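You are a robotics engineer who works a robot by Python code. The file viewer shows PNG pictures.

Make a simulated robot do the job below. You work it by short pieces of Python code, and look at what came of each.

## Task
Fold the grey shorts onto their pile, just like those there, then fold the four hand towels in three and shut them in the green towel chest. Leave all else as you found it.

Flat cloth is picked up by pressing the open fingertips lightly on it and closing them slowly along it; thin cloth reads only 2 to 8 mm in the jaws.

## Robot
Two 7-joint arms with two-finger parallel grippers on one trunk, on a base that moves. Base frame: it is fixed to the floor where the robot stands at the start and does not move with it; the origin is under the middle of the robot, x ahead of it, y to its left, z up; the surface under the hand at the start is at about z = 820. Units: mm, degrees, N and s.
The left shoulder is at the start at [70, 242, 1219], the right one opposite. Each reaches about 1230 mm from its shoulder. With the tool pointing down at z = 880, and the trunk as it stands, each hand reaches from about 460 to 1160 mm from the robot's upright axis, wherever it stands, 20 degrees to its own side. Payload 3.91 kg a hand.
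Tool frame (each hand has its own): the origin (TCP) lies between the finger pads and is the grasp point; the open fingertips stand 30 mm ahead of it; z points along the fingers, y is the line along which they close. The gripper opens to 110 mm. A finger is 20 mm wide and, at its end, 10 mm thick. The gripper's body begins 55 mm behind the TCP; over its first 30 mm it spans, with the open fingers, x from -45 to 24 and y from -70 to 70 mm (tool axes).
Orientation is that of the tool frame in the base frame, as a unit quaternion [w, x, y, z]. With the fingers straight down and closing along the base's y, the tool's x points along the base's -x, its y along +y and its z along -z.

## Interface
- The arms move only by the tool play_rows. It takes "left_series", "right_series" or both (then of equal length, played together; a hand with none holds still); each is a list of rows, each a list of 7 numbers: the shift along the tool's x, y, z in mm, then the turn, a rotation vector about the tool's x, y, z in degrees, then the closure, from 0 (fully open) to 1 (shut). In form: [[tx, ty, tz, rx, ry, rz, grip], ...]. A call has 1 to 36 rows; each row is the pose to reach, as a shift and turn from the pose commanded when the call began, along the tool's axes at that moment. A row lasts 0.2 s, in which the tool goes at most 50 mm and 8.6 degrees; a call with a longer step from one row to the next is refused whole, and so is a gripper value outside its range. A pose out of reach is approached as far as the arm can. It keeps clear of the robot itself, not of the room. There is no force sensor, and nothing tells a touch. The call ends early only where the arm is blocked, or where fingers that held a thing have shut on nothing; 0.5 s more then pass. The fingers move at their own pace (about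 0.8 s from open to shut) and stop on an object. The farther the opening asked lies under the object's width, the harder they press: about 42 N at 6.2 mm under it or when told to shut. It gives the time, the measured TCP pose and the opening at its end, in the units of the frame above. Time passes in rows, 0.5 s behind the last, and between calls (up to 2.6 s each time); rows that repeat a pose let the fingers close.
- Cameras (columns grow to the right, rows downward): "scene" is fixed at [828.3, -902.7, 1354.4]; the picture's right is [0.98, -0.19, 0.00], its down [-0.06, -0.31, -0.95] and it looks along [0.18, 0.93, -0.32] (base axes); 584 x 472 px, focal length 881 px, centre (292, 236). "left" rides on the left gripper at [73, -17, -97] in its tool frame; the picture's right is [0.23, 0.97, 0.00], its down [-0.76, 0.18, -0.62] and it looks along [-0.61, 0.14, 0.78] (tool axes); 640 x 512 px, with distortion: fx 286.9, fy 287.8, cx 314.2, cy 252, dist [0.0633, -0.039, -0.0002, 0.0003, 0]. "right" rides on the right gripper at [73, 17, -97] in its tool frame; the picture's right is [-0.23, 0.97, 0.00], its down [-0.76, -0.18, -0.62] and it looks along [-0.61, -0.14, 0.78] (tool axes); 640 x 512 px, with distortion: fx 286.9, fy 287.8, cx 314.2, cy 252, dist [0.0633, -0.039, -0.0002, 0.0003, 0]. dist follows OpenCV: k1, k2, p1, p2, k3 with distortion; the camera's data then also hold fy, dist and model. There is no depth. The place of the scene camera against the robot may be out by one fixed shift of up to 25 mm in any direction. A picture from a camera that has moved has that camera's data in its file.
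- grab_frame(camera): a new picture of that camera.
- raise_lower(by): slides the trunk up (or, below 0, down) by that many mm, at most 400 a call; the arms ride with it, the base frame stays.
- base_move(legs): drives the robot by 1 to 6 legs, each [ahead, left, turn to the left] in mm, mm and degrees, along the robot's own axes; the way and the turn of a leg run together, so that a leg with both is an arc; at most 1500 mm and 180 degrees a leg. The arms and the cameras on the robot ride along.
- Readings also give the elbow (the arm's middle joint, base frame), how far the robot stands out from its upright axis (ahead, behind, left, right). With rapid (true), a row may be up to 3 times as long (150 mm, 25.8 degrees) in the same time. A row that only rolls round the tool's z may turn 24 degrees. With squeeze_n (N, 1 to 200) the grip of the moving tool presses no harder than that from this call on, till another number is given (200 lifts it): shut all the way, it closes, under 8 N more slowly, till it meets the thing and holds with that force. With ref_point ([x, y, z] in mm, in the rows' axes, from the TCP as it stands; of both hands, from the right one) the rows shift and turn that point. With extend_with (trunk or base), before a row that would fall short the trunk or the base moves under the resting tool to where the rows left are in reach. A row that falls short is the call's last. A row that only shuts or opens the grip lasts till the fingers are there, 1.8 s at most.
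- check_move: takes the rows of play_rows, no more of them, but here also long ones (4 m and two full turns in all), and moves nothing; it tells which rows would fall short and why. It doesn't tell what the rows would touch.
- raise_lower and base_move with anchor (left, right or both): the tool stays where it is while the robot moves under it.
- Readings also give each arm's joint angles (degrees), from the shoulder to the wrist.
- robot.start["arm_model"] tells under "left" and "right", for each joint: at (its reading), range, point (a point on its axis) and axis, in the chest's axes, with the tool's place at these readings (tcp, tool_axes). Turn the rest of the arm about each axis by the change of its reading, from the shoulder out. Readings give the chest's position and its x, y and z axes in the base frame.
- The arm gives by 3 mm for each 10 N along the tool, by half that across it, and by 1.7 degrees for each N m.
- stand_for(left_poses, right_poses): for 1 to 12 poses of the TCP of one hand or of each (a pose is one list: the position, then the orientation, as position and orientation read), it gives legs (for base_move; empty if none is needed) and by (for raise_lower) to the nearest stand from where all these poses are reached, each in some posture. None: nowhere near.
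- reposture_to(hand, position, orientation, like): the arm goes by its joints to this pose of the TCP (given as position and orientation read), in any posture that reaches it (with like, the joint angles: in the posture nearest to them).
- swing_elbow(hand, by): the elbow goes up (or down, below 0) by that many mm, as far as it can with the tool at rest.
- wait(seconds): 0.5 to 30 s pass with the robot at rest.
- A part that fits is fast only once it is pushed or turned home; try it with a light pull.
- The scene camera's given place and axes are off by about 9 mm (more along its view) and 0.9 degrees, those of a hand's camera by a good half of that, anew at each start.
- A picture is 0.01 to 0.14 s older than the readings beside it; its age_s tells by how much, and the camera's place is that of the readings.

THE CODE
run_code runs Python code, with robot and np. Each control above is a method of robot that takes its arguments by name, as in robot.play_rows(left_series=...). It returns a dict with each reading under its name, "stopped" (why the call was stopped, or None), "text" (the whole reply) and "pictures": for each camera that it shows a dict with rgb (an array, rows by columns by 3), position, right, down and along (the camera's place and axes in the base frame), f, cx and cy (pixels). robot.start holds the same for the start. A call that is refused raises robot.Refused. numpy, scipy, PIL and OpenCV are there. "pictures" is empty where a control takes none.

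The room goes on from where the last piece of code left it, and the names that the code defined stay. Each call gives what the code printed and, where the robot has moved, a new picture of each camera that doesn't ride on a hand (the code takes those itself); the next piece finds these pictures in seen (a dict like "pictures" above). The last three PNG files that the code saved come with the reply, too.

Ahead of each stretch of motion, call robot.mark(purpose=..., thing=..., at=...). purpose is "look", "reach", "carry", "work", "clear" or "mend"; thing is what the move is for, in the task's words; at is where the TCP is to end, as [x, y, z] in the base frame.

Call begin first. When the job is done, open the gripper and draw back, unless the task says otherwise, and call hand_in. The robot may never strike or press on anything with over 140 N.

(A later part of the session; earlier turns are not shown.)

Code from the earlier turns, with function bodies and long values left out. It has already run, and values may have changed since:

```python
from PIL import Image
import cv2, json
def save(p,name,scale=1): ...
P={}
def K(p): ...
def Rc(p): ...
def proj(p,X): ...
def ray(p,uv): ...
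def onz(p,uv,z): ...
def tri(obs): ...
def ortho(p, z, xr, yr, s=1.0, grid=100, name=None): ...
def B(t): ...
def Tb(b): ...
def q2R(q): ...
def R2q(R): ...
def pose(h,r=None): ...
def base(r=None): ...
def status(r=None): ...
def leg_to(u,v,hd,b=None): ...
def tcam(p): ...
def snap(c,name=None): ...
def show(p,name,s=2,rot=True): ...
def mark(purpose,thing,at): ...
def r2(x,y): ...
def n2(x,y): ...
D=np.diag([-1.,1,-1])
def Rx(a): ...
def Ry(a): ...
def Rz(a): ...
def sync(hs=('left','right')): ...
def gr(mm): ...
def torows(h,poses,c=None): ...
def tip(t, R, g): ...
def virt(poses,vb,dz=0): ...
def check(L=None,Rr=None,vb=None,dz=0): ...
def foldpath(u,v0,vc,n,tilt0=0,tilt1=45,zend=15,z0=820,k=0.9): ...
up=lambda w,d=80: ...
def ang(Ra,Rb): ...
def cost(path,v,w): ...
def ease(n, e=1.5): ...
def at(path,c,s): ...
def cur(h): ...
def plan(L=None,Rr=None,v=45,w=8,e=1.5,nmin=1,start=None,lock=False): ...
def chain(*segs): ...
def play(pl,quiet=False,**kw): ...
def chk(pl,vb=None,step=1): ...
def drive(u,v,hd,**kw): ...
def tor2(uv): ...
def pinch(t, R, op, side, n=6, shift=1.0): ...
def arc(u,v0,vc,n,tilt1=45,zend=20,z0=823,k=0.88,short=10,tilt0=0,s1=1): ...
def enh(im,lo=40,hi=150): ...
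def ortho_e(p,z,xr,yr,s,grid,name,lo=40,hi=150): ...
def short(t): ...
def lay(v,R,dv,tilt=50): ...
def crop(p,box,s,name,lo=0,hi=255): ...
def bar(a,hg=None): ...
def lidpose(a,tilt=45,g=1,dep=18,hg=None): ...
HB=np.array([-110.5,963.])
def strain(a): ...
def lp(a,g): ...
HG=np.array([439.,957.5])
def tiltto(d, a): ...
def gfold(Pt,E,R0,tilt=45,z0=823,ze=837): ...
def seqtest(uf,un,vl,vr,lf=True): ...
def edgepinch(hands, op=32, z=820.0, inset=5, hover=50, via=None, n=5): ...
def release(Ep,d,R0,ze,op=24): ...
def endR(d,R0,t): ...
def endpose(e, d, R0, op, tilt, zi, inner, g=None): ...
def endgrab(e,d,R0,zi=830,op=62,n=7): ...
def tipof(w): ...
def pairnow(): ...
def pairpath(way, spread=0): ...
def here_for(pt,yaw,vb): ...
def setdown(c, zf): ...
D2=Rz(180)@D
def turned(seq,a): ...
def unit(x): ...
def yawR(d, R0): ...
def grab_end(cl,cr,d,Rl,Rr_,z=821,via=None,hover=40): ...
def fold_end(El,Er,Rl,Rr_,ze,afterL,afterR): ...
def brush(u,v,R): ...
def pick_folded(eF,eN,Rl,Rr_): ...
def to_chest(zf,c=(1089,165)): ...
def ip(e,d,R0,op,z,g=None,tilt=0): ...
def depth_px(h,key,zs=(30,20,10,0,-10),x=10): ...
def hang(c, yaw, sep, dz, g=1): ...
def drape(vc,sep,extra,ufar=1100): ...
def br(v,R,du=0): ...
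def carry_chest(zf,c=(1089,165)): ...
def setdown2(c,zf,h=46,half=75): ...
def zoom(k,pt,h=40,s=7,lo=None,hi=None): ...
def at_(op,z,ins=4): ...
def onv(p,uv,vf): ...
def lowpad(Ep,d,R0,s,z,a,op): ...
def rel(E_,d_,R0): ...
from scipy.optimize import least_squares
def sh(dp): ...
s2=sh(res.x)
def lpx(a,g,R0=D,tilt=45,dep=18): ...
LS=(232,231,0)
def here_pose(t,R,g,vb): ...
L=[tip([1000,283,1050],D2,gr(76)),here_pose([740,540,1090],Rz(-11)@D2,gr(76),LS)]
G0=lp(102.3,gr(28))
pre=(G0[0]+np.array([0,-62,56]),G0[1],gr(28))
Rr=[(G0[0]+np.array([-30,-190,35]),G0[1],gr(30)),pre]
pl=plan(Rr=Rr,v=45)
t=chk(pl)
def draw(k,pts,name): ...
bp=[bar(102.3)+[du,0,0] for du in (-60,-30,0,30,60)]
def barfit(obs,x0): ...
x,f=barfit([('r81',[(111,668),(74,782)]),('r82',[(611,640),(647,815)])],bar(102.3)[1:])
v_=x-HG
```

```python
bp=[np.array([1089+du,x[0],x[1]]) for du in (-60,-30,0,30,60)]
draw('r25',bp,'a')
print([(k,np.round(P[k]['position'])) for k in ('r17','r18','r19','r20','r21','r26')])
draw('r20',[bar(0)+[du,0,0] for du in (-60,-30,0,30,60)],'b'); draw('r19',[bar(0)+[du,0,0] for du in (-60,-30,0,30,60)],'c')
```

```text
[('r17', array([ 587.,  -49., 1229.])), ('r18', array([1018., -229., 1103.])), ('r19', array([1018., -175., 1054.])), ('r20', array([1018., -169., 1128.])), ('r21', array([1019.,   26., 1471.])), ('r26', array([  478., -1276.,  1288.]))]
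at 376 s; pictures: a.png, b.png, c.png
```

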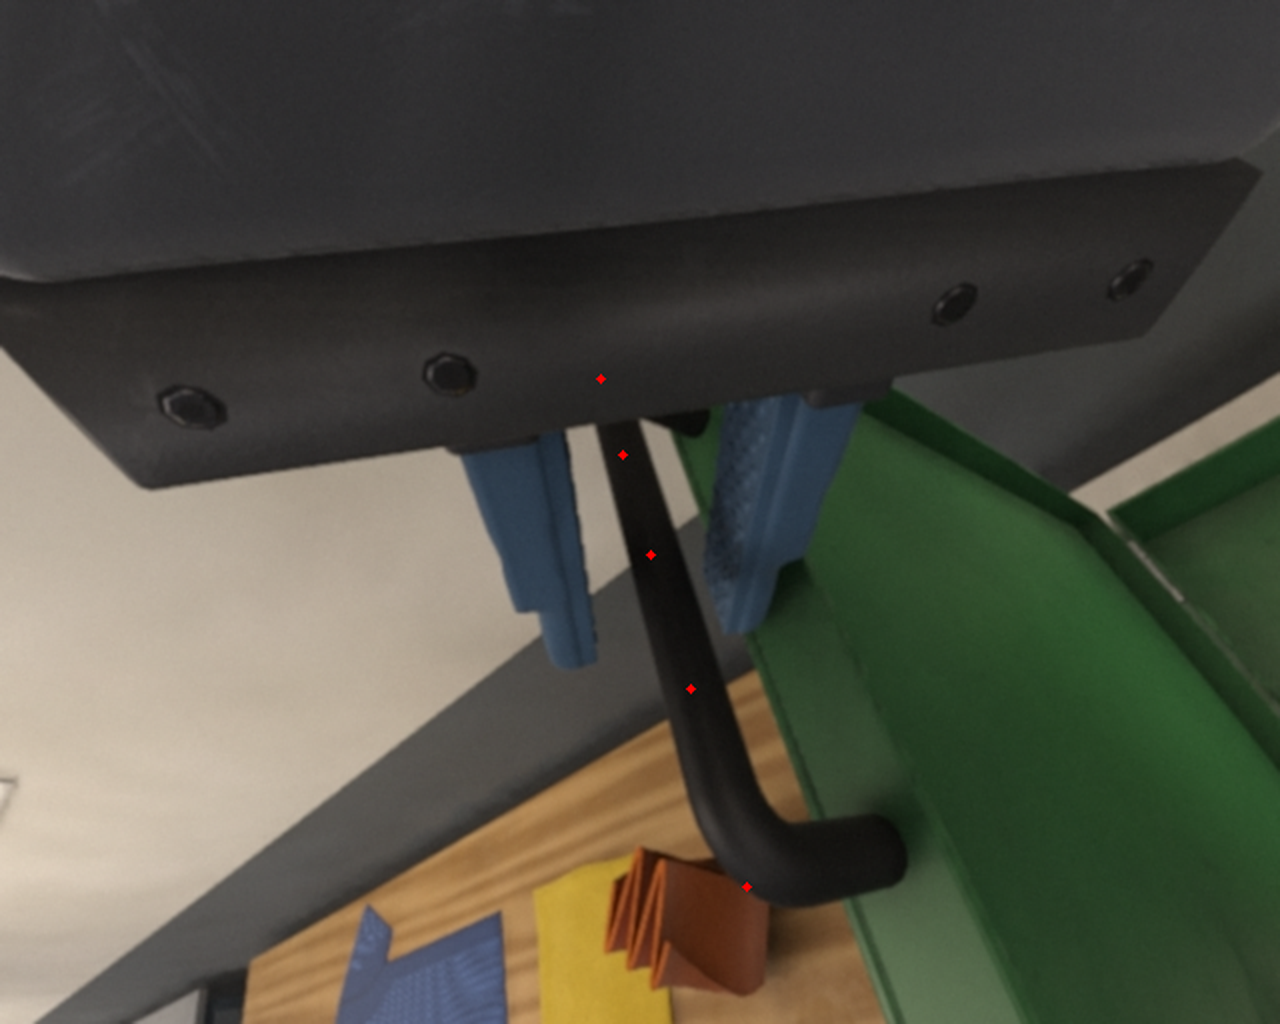

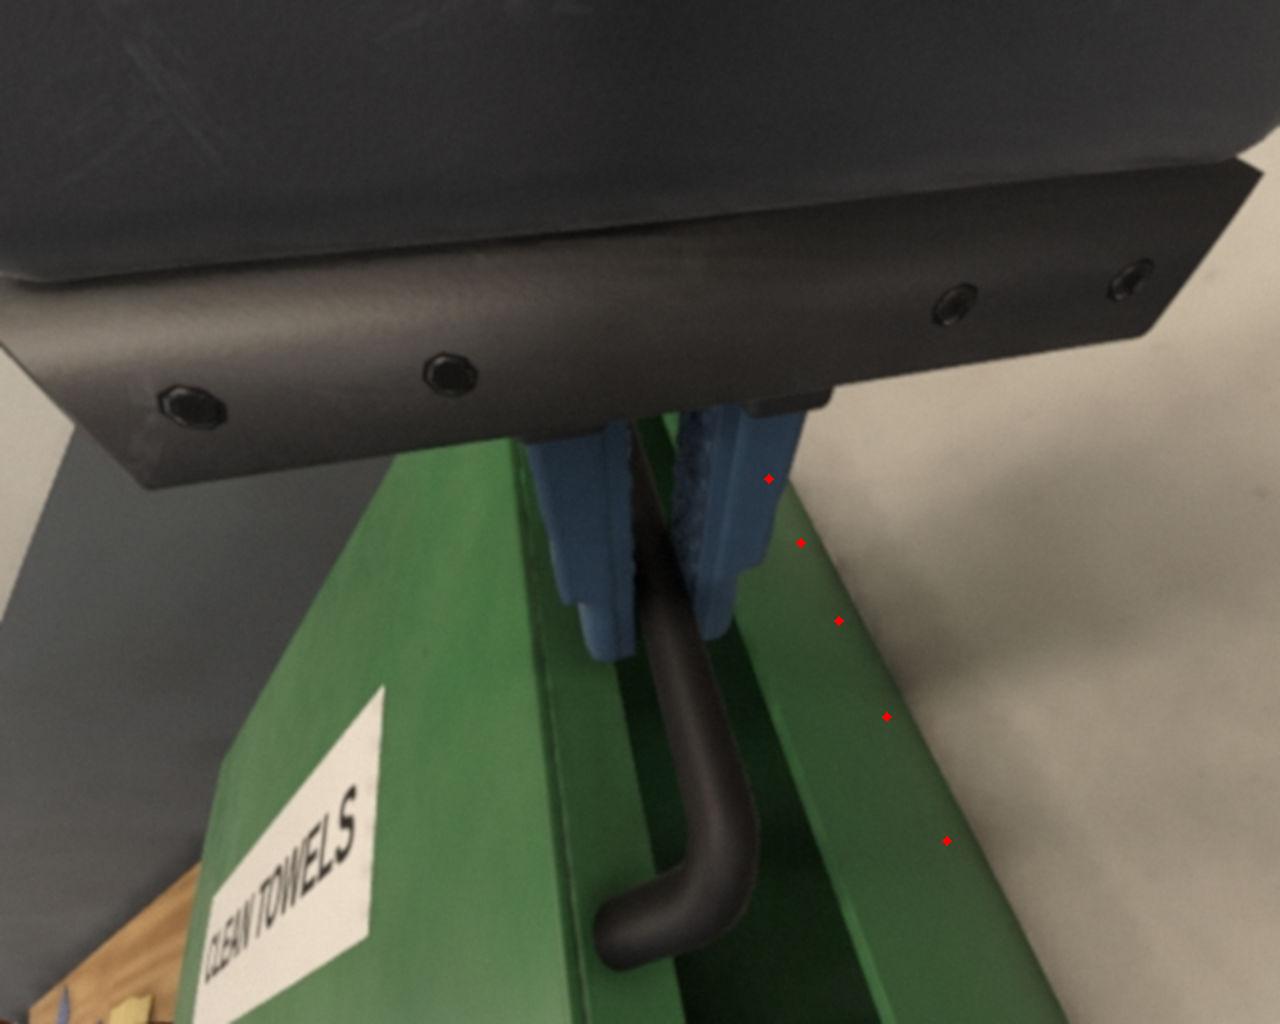

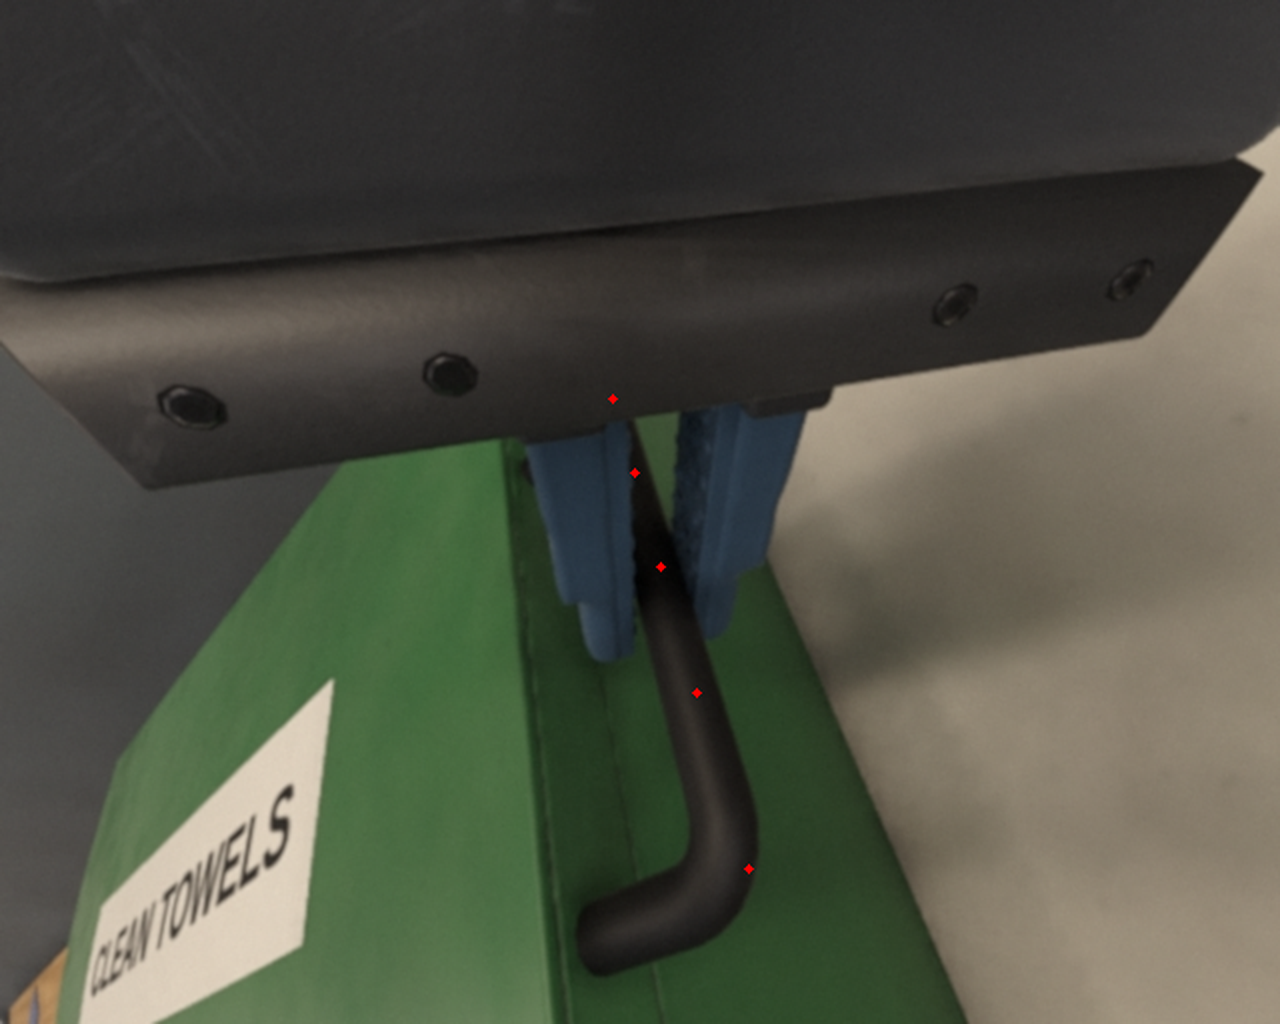

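```python
P['s2']=s2
def linefit(obs,x0):
    def f(x):
        o=[]
        for k,pts in obs:
            p=P[k]
            for q in pts:
                uv=r2(*q) if k!='s2' else np.array(q,float)
                d=ray(p,[uv])[0][1:]; d=d/np.linalg.norm(d); w=x-p['position'][1:]; o.append(w[0]*d[1]-w[1]*d[0])
        return o
    r=least_squares(f,x0); return np.round(r.x,1),np.round(r.fun,1)
obs=[('l78',[(1092,490),(1138,604)]),('l80',[(1110,503),(1152,624)]),('l77',[(1200,517),(1266,660)]),('l64',[(1153,538),(1190,672)]),('l79',[(1184,513),(1237,640)]),('r81',[(798,688),(836,772)])]
print(linefit(obs,HG)); print(linefit(obs+[('s2',[(330,263),(490,271)])],HG))
print('bar open',linefit([('r81',[(111,668),(74,782)]),('r82',[(611,640),(647,815)]),('r25',[(628,460),(690,690)])],x))
show(P['r18'],'a'); show(P['r21'],'b'); show(P['r22'],'c')
```

```text
(array([451.7, 950.3]), array([-0.9, -0. , -0.5, -0.2, -0.3,  0.4, -0.8, -0.5,  0.6,  0.5,  2.7,
       -0.8]))
(array([451.8, 950.1]), array([-0.9,  0. , -0.5, -0.2, -0.3,  0.3, -0.7, -0.5,  0.7,  0.6,  2.7,
       -0.8, -0.2, -0.1]))
bar open (array([ 557.9, 1502. ]), array([ 0.3, -0.3,  0.2,  0.1, -0.6,  0.2]))
at 376 s; pictures: a.png, b.png, c.png
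```

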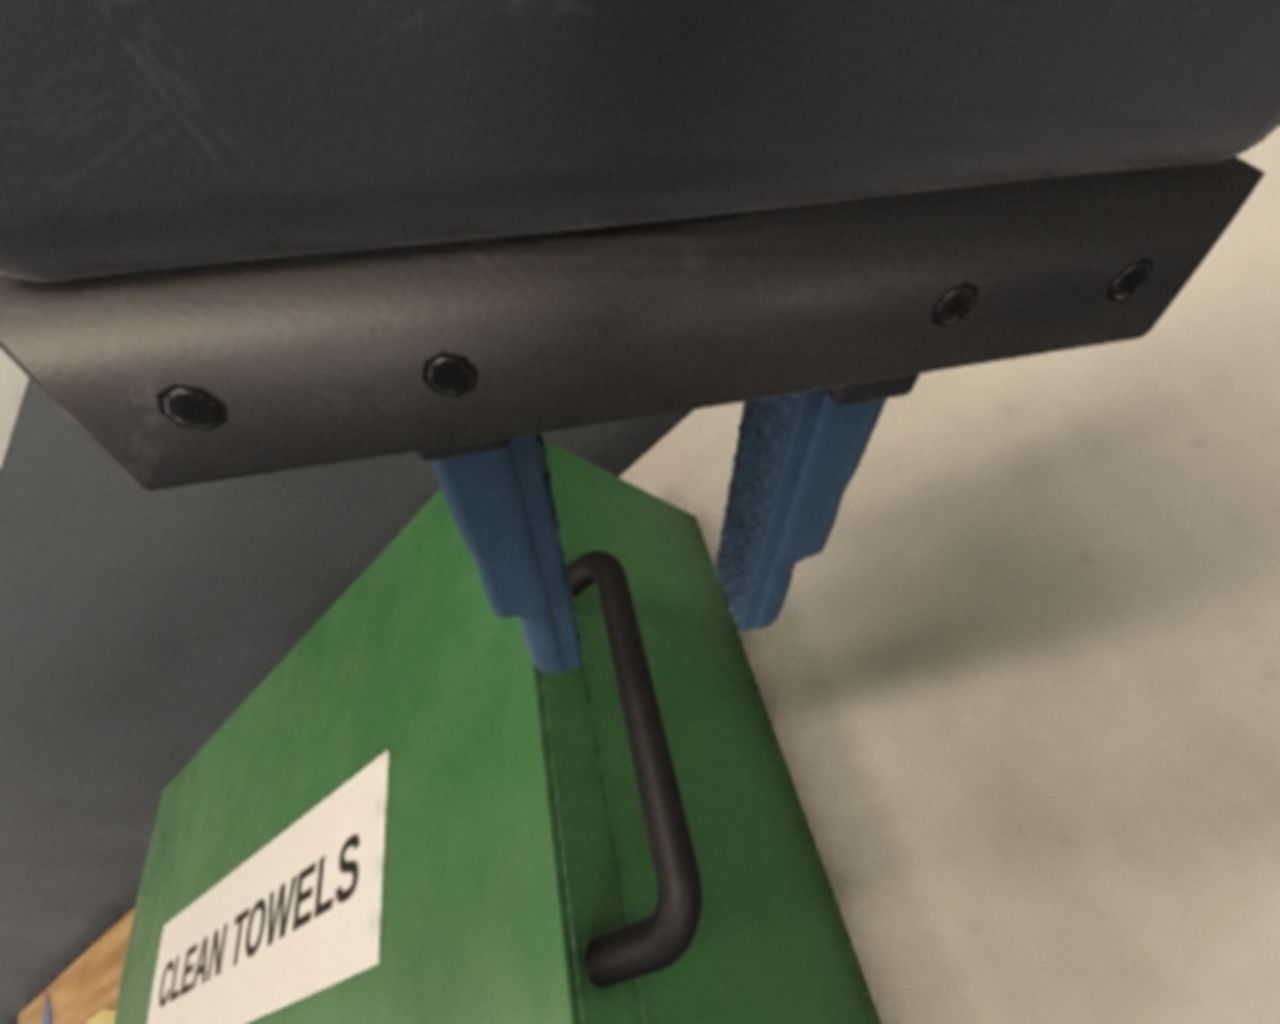

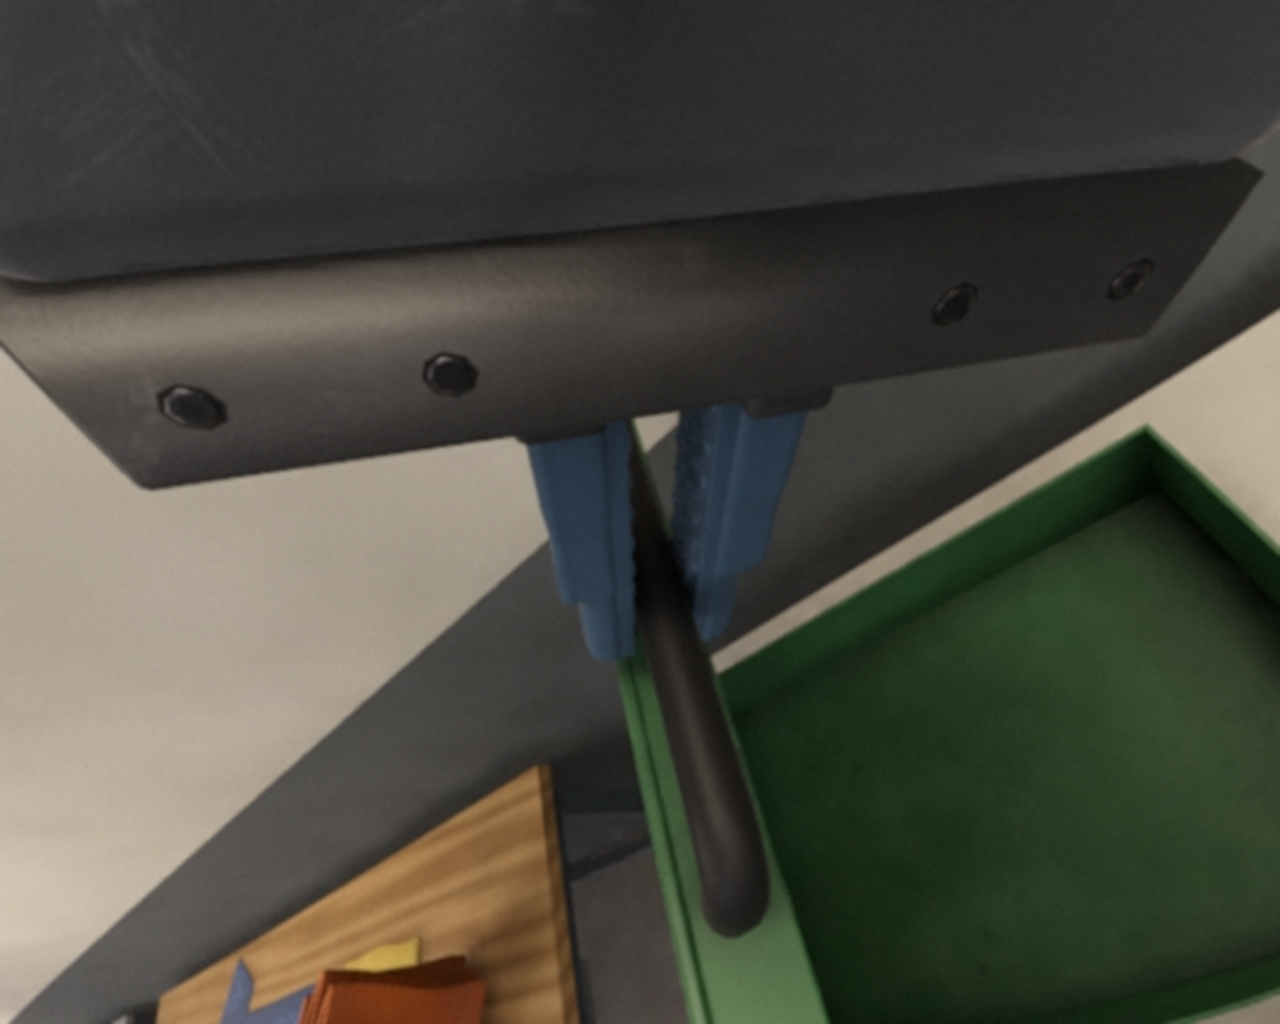

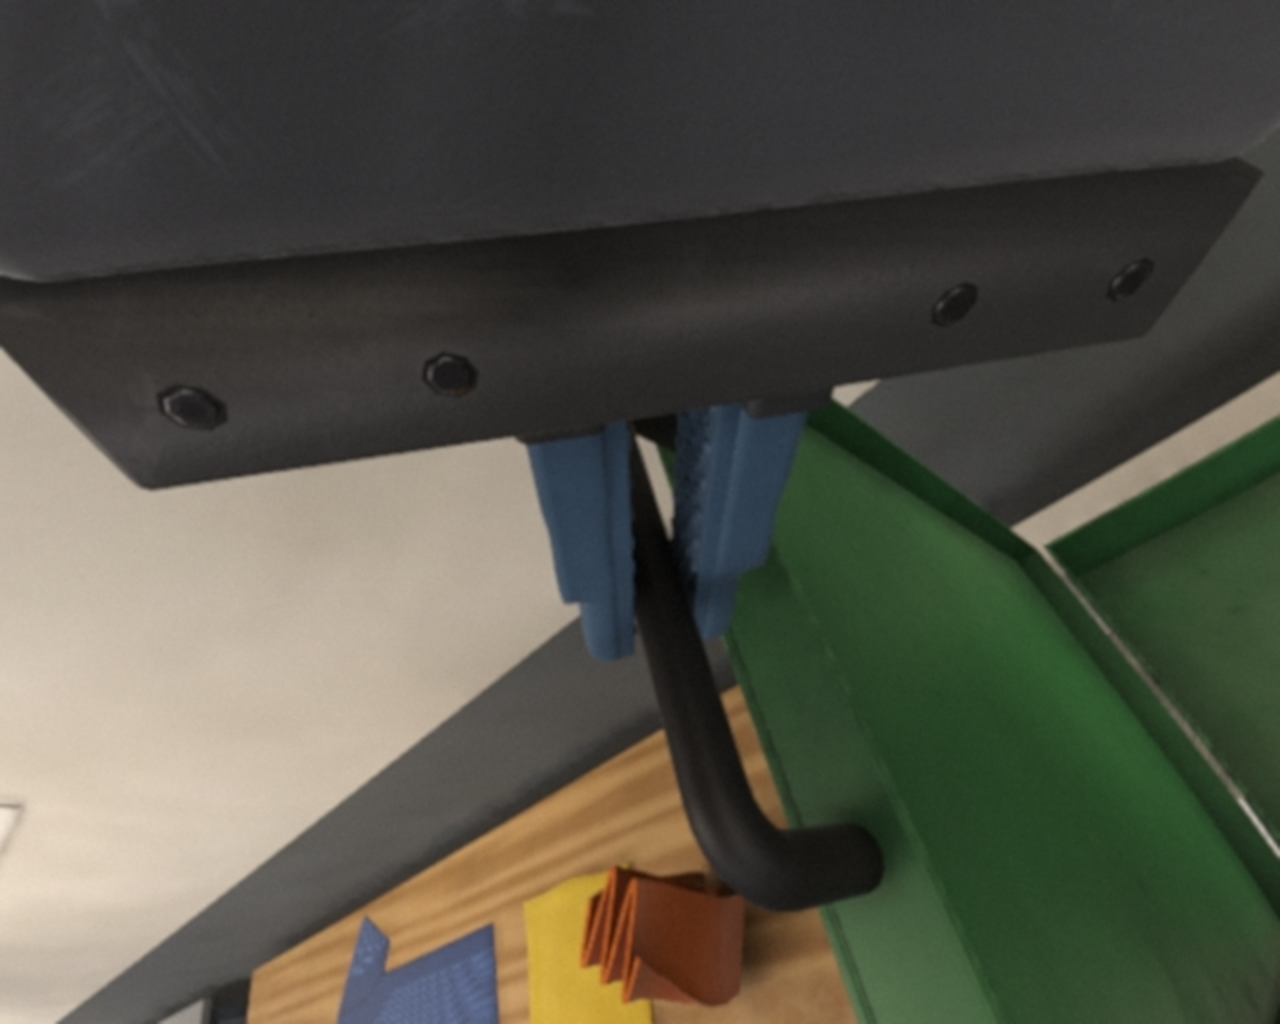

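```python
HG=np.array([451.8,950.2]); A0=99.6; print(bar(A0),bar(0))
G0=lp(A0,gr(28))
pl=chain(dict(Rr=[(G0[0]-28*G0[1][:,2],G0[1],gr(28)),G0],v=16))
pl['right']+=[lp(A0,1)]
t=chk(pl); assert t.startswith('every'),t
mark('reach','green towel chest',G0[0]); r=play(pl,squeeze_n=20); strain(A0)
snap('right','r83'); show(P['r83'],'a')
```

```text
[1089.          558.19481555 1502.49093169] [1089.  -110.5  963. ]
t 378.8 stopped None base [  225.6   232.3 -5725.3] trunk [-671.0, 269.0]
  left [ 737.   539.8 1119.2] z [ 0.  0. -1.] y [-0.19 -0.98 -0.  ] open 75.5 elbow [ 488.  977. 1308.] q [115.3, 70.9, -104.9, 138.3, -78.5, 90.0, 55.3]
  right [1091.6  547.  1509.9] z [-0.    0.7  -0.71] y [0.01 0.71 0.7 ] open 11.9 elbow [ 784.   49. 1464.] q [115.6, -2.0, -82.7, 48.2, -49.6, 73.3, -123.6]
angle 99.6 off [ 0.6 -2.7 -1.1] radial -1.6 tangential -2.5
at 379 s; pictures: scene, a.png
```

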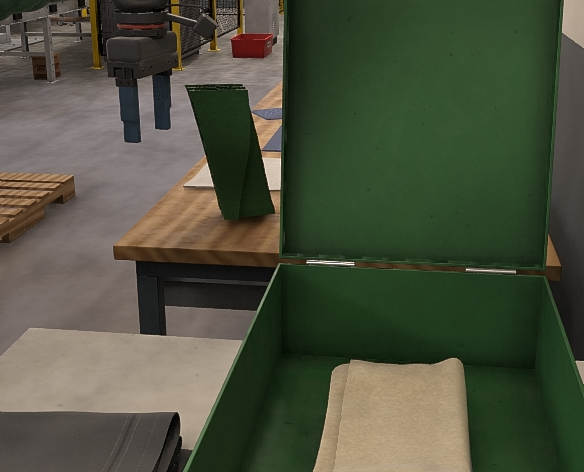

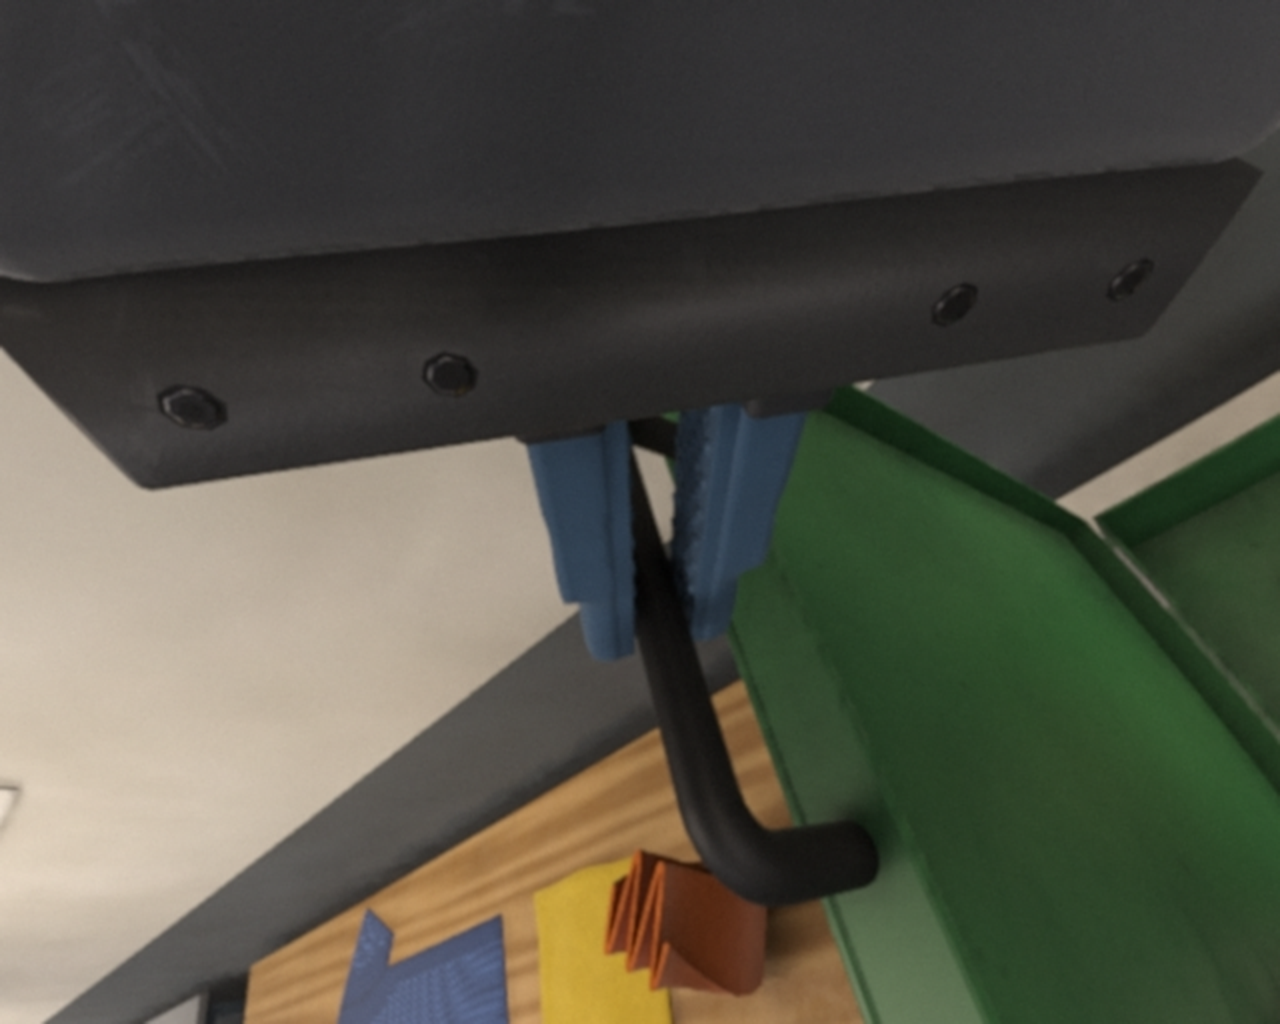

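```python
AO=99.6; ex=B([1,0,0]); A0=np.arctan2(ex[1],ex[0]); print(np.degrees(A0)); status()
W=[lp(a_,1) for a_ in np.arange(AO-2,3.9,-2.6)]
# speed profile along the arc: gentle start, 32 mm a row, gentle end
steps=[.6,1.4,2.3,3.0]+[3.3]*24+[3.0,2.5,2.0,1.6,1.2,.9,.6,.4]
angs=AO-np.cumsum(steps)*(AO-0.6)/np.sum(steps); print(len(angs),np.round(angs[-6:],1))
pl={'right':[lp(a_,1) for a_ in angs]}
t=chk(pl); assert t.startswith('every'),t
mark('work','green towel chest',lp(0,1)[0]); r=play(pl); strain(0.6)
snap('right','r84'); show(P['r84'],'a')
```

```text
-19.1
t 378.8 stopped None base [225.6 232.3   0.5] trunk [-671.0, 269.0]
  left [ 737.   539.8 1119.2] z [ 0.  0. -1.] y [-0.19 -0.98 -0.  ] open 75.5 elbow [ 488.  977. 1308.] q [115.3, 70.9, -104.9, 138.3, -78.5, 90.0, 55.3]
  right [1091.6  547.  1509.9] z [-0.    0.7  -0.71] y [0.01 0.71 0.7 ] open 11.9 elbow [ 784.   49. 1464.] q [115.6, -2.0, -82.7, 48.2, -49.6, 73.3, -123.6]
36 [5.3 3.7 2.5 1.6 1.  0.6]
t 386.3 stopped None base [225.7 232.3   0.6] trunk [-671.0, 269.0]
  left [ 736.8  538.6 1119.5] z [ 0.  0. -1.] y [-0.19 -0.98 -0.  ] open 75.5 elbow [ 486.  978. 1305.] q [115.3, 71.3, -105.0, 138.1, -78.4, 90.0, 54.8]
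  right [1089.2 -121.3  976.2] z [-0.01  0.71 -0.71] y [-0.    0.71  0.71] open 11.9 elbow [ 621. -443. 1176.] q [81.2, 57.5, -88.4, 83.5, -50.8, 67.0, -165.7]
angle 0.6 off [-1.8 -2.4 -1.2] radial 2.4 tangential -1.3
at 386 s; pictures: scene, a.png
```

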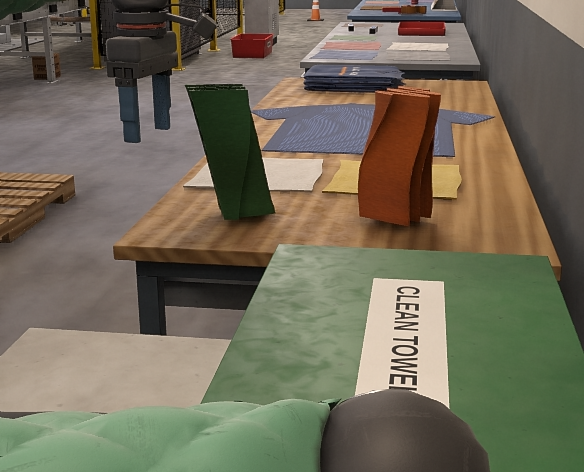

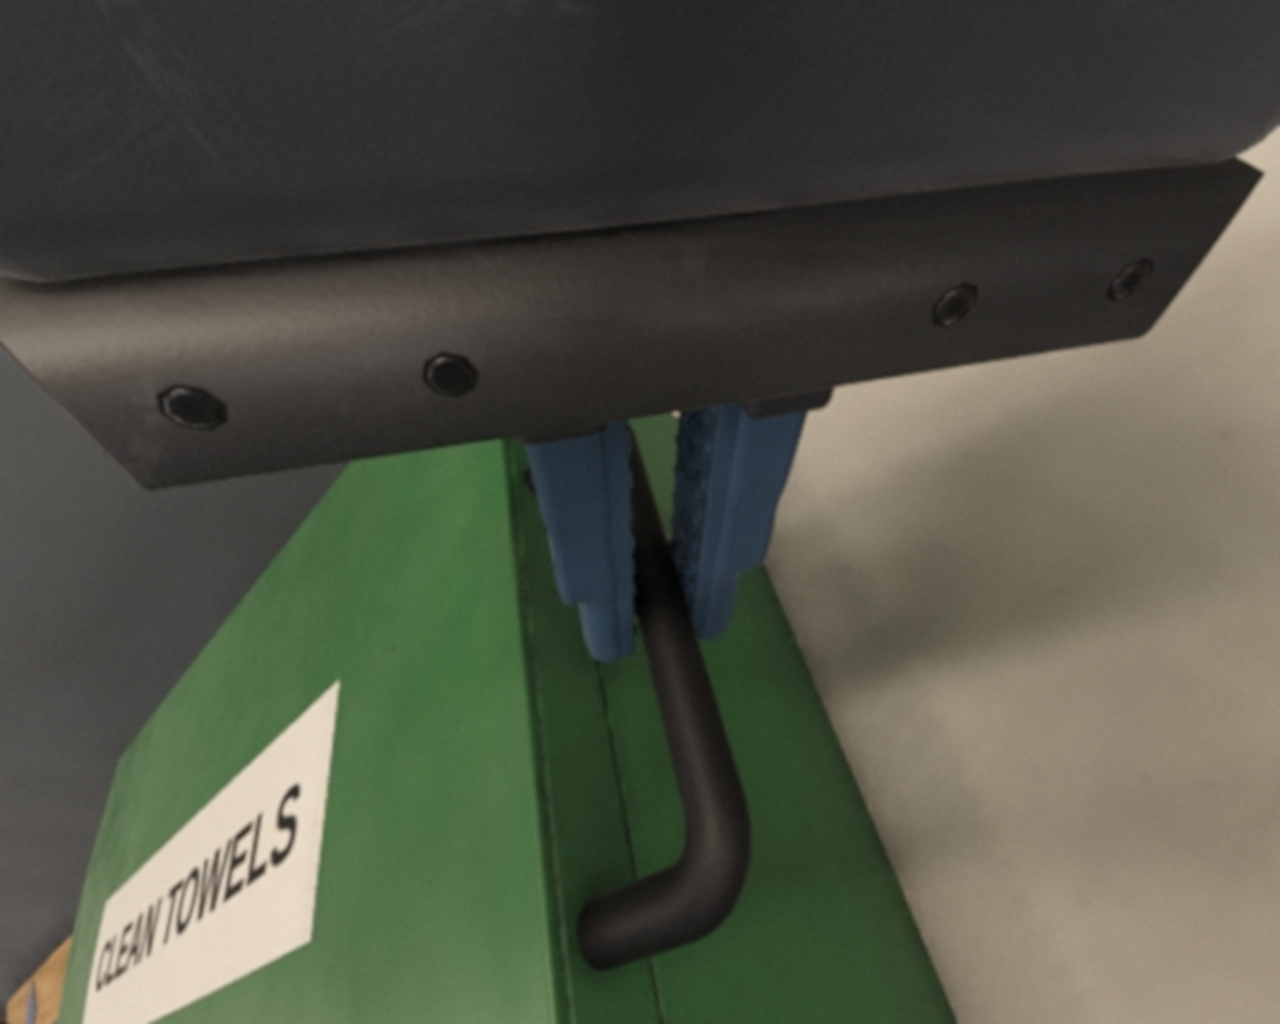

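```python
G1=lp(0.35,gr(28)); R45=G1[1]
pl={'right':[lp(0.35,1),G1]}
pl['right']+=plan(Rr=[(G1[0]-60*R45[:,2],R45,gr(30)),tip([950,-230,1080],Rx(30)@D,gr(70)),tip([740,-230,1150],Rx(15)@D,gr(76))],v=38,start={'right':G1})['right']
t=chk(pl); assert t.startswith('every'),t
mark('clear','green towel chest',pl['right'][-1][0]); r=play(pl,squeeze_n=200)
snap('right','r85'); snap('left','l85'); snap('scene','s85'); show(P['r85'],'a'); show(P['l85'],'b')
Image.fromarray(np.hstack([P['scene0']['rgb'],P['s85']['rgb']])).save('c.png')
```

```text
t 391.2 stopped None base [225.6 232.3   0.6] trunk [-671.0, 269.0]
  left [ 736.8  537.9 1119.8] z [-0.  0. -1.] y [-0.19 -0.98 -0.  ] open 75.5 elbow [ 487.  977. 1306.] q [115.0, 71.1, -105.2, 137.8, -78.7, 89.8, 54.6]
  right [ 739.6 -240.  1178.4] z [-0.    0.26 -0.97] y [0.   0.97 0.26] open 76.9 elbow [ 326. -551. 1236.] q [97.3, 91.3, -79.5, 126.8, -67.4, 94.8, -140.7]
at 391 s; pictures: scene, a.png, b.png, c.png
```

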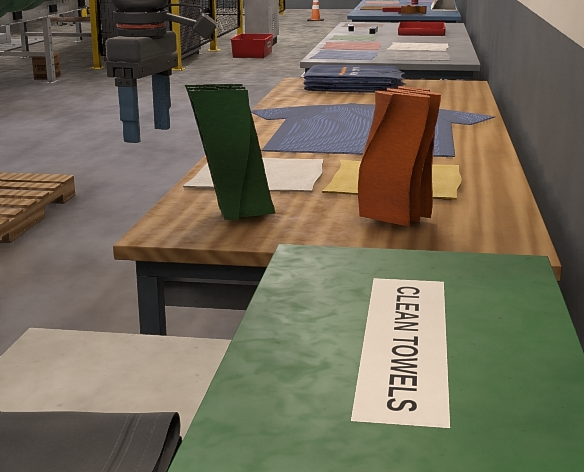

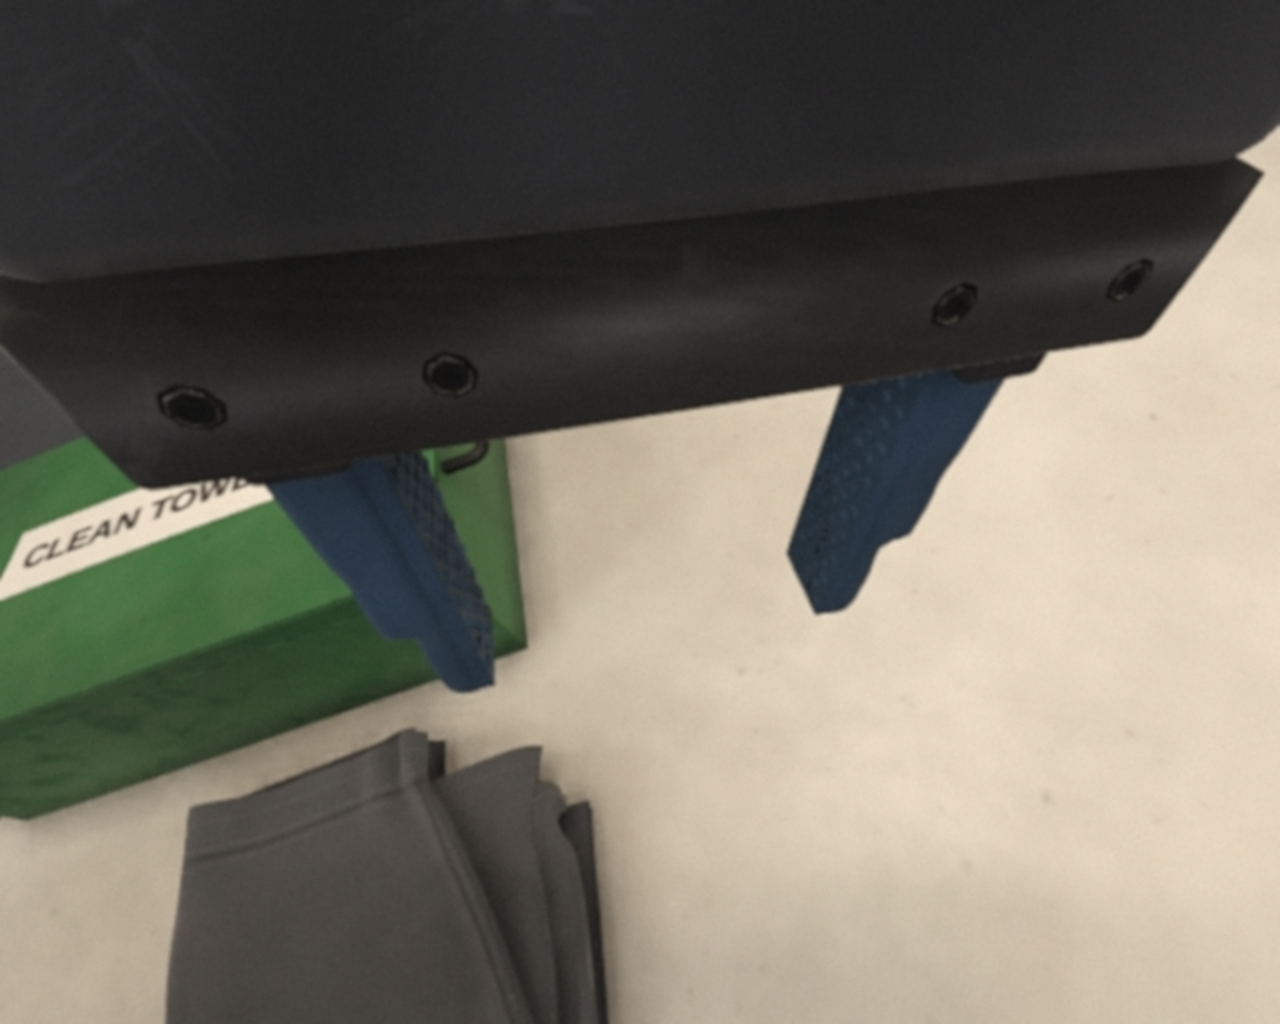

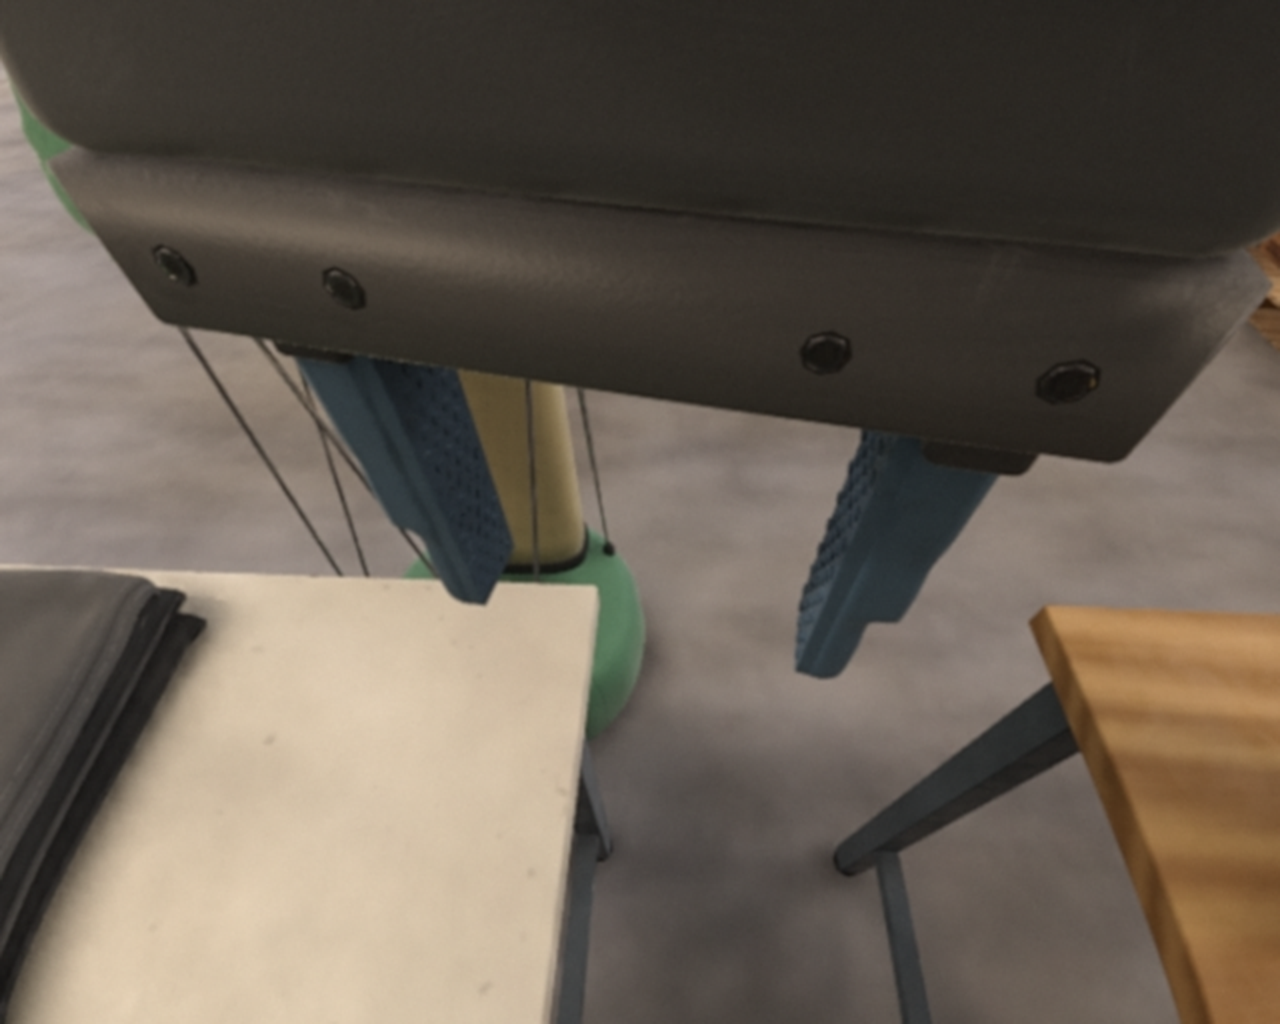

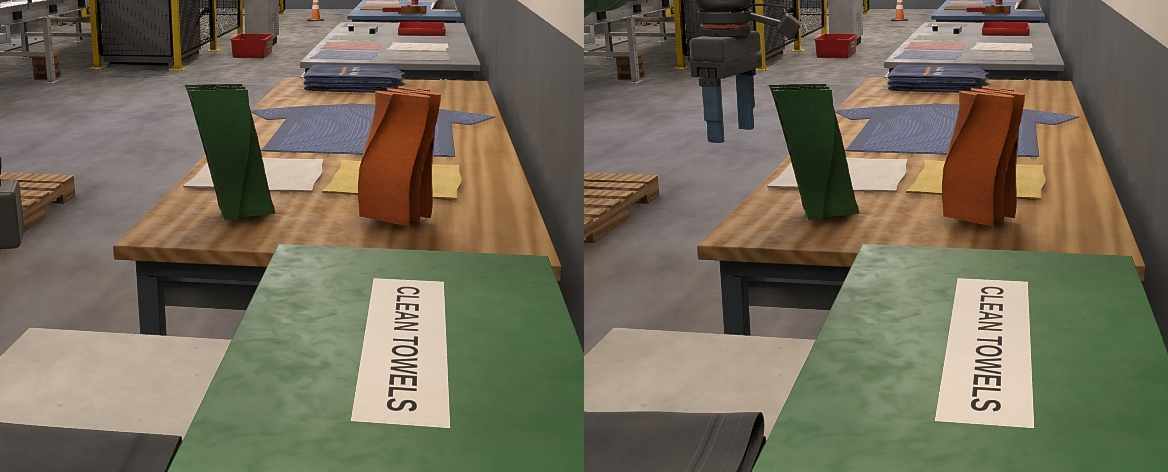

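Request:
hand_in()

```text
Handed in.
```

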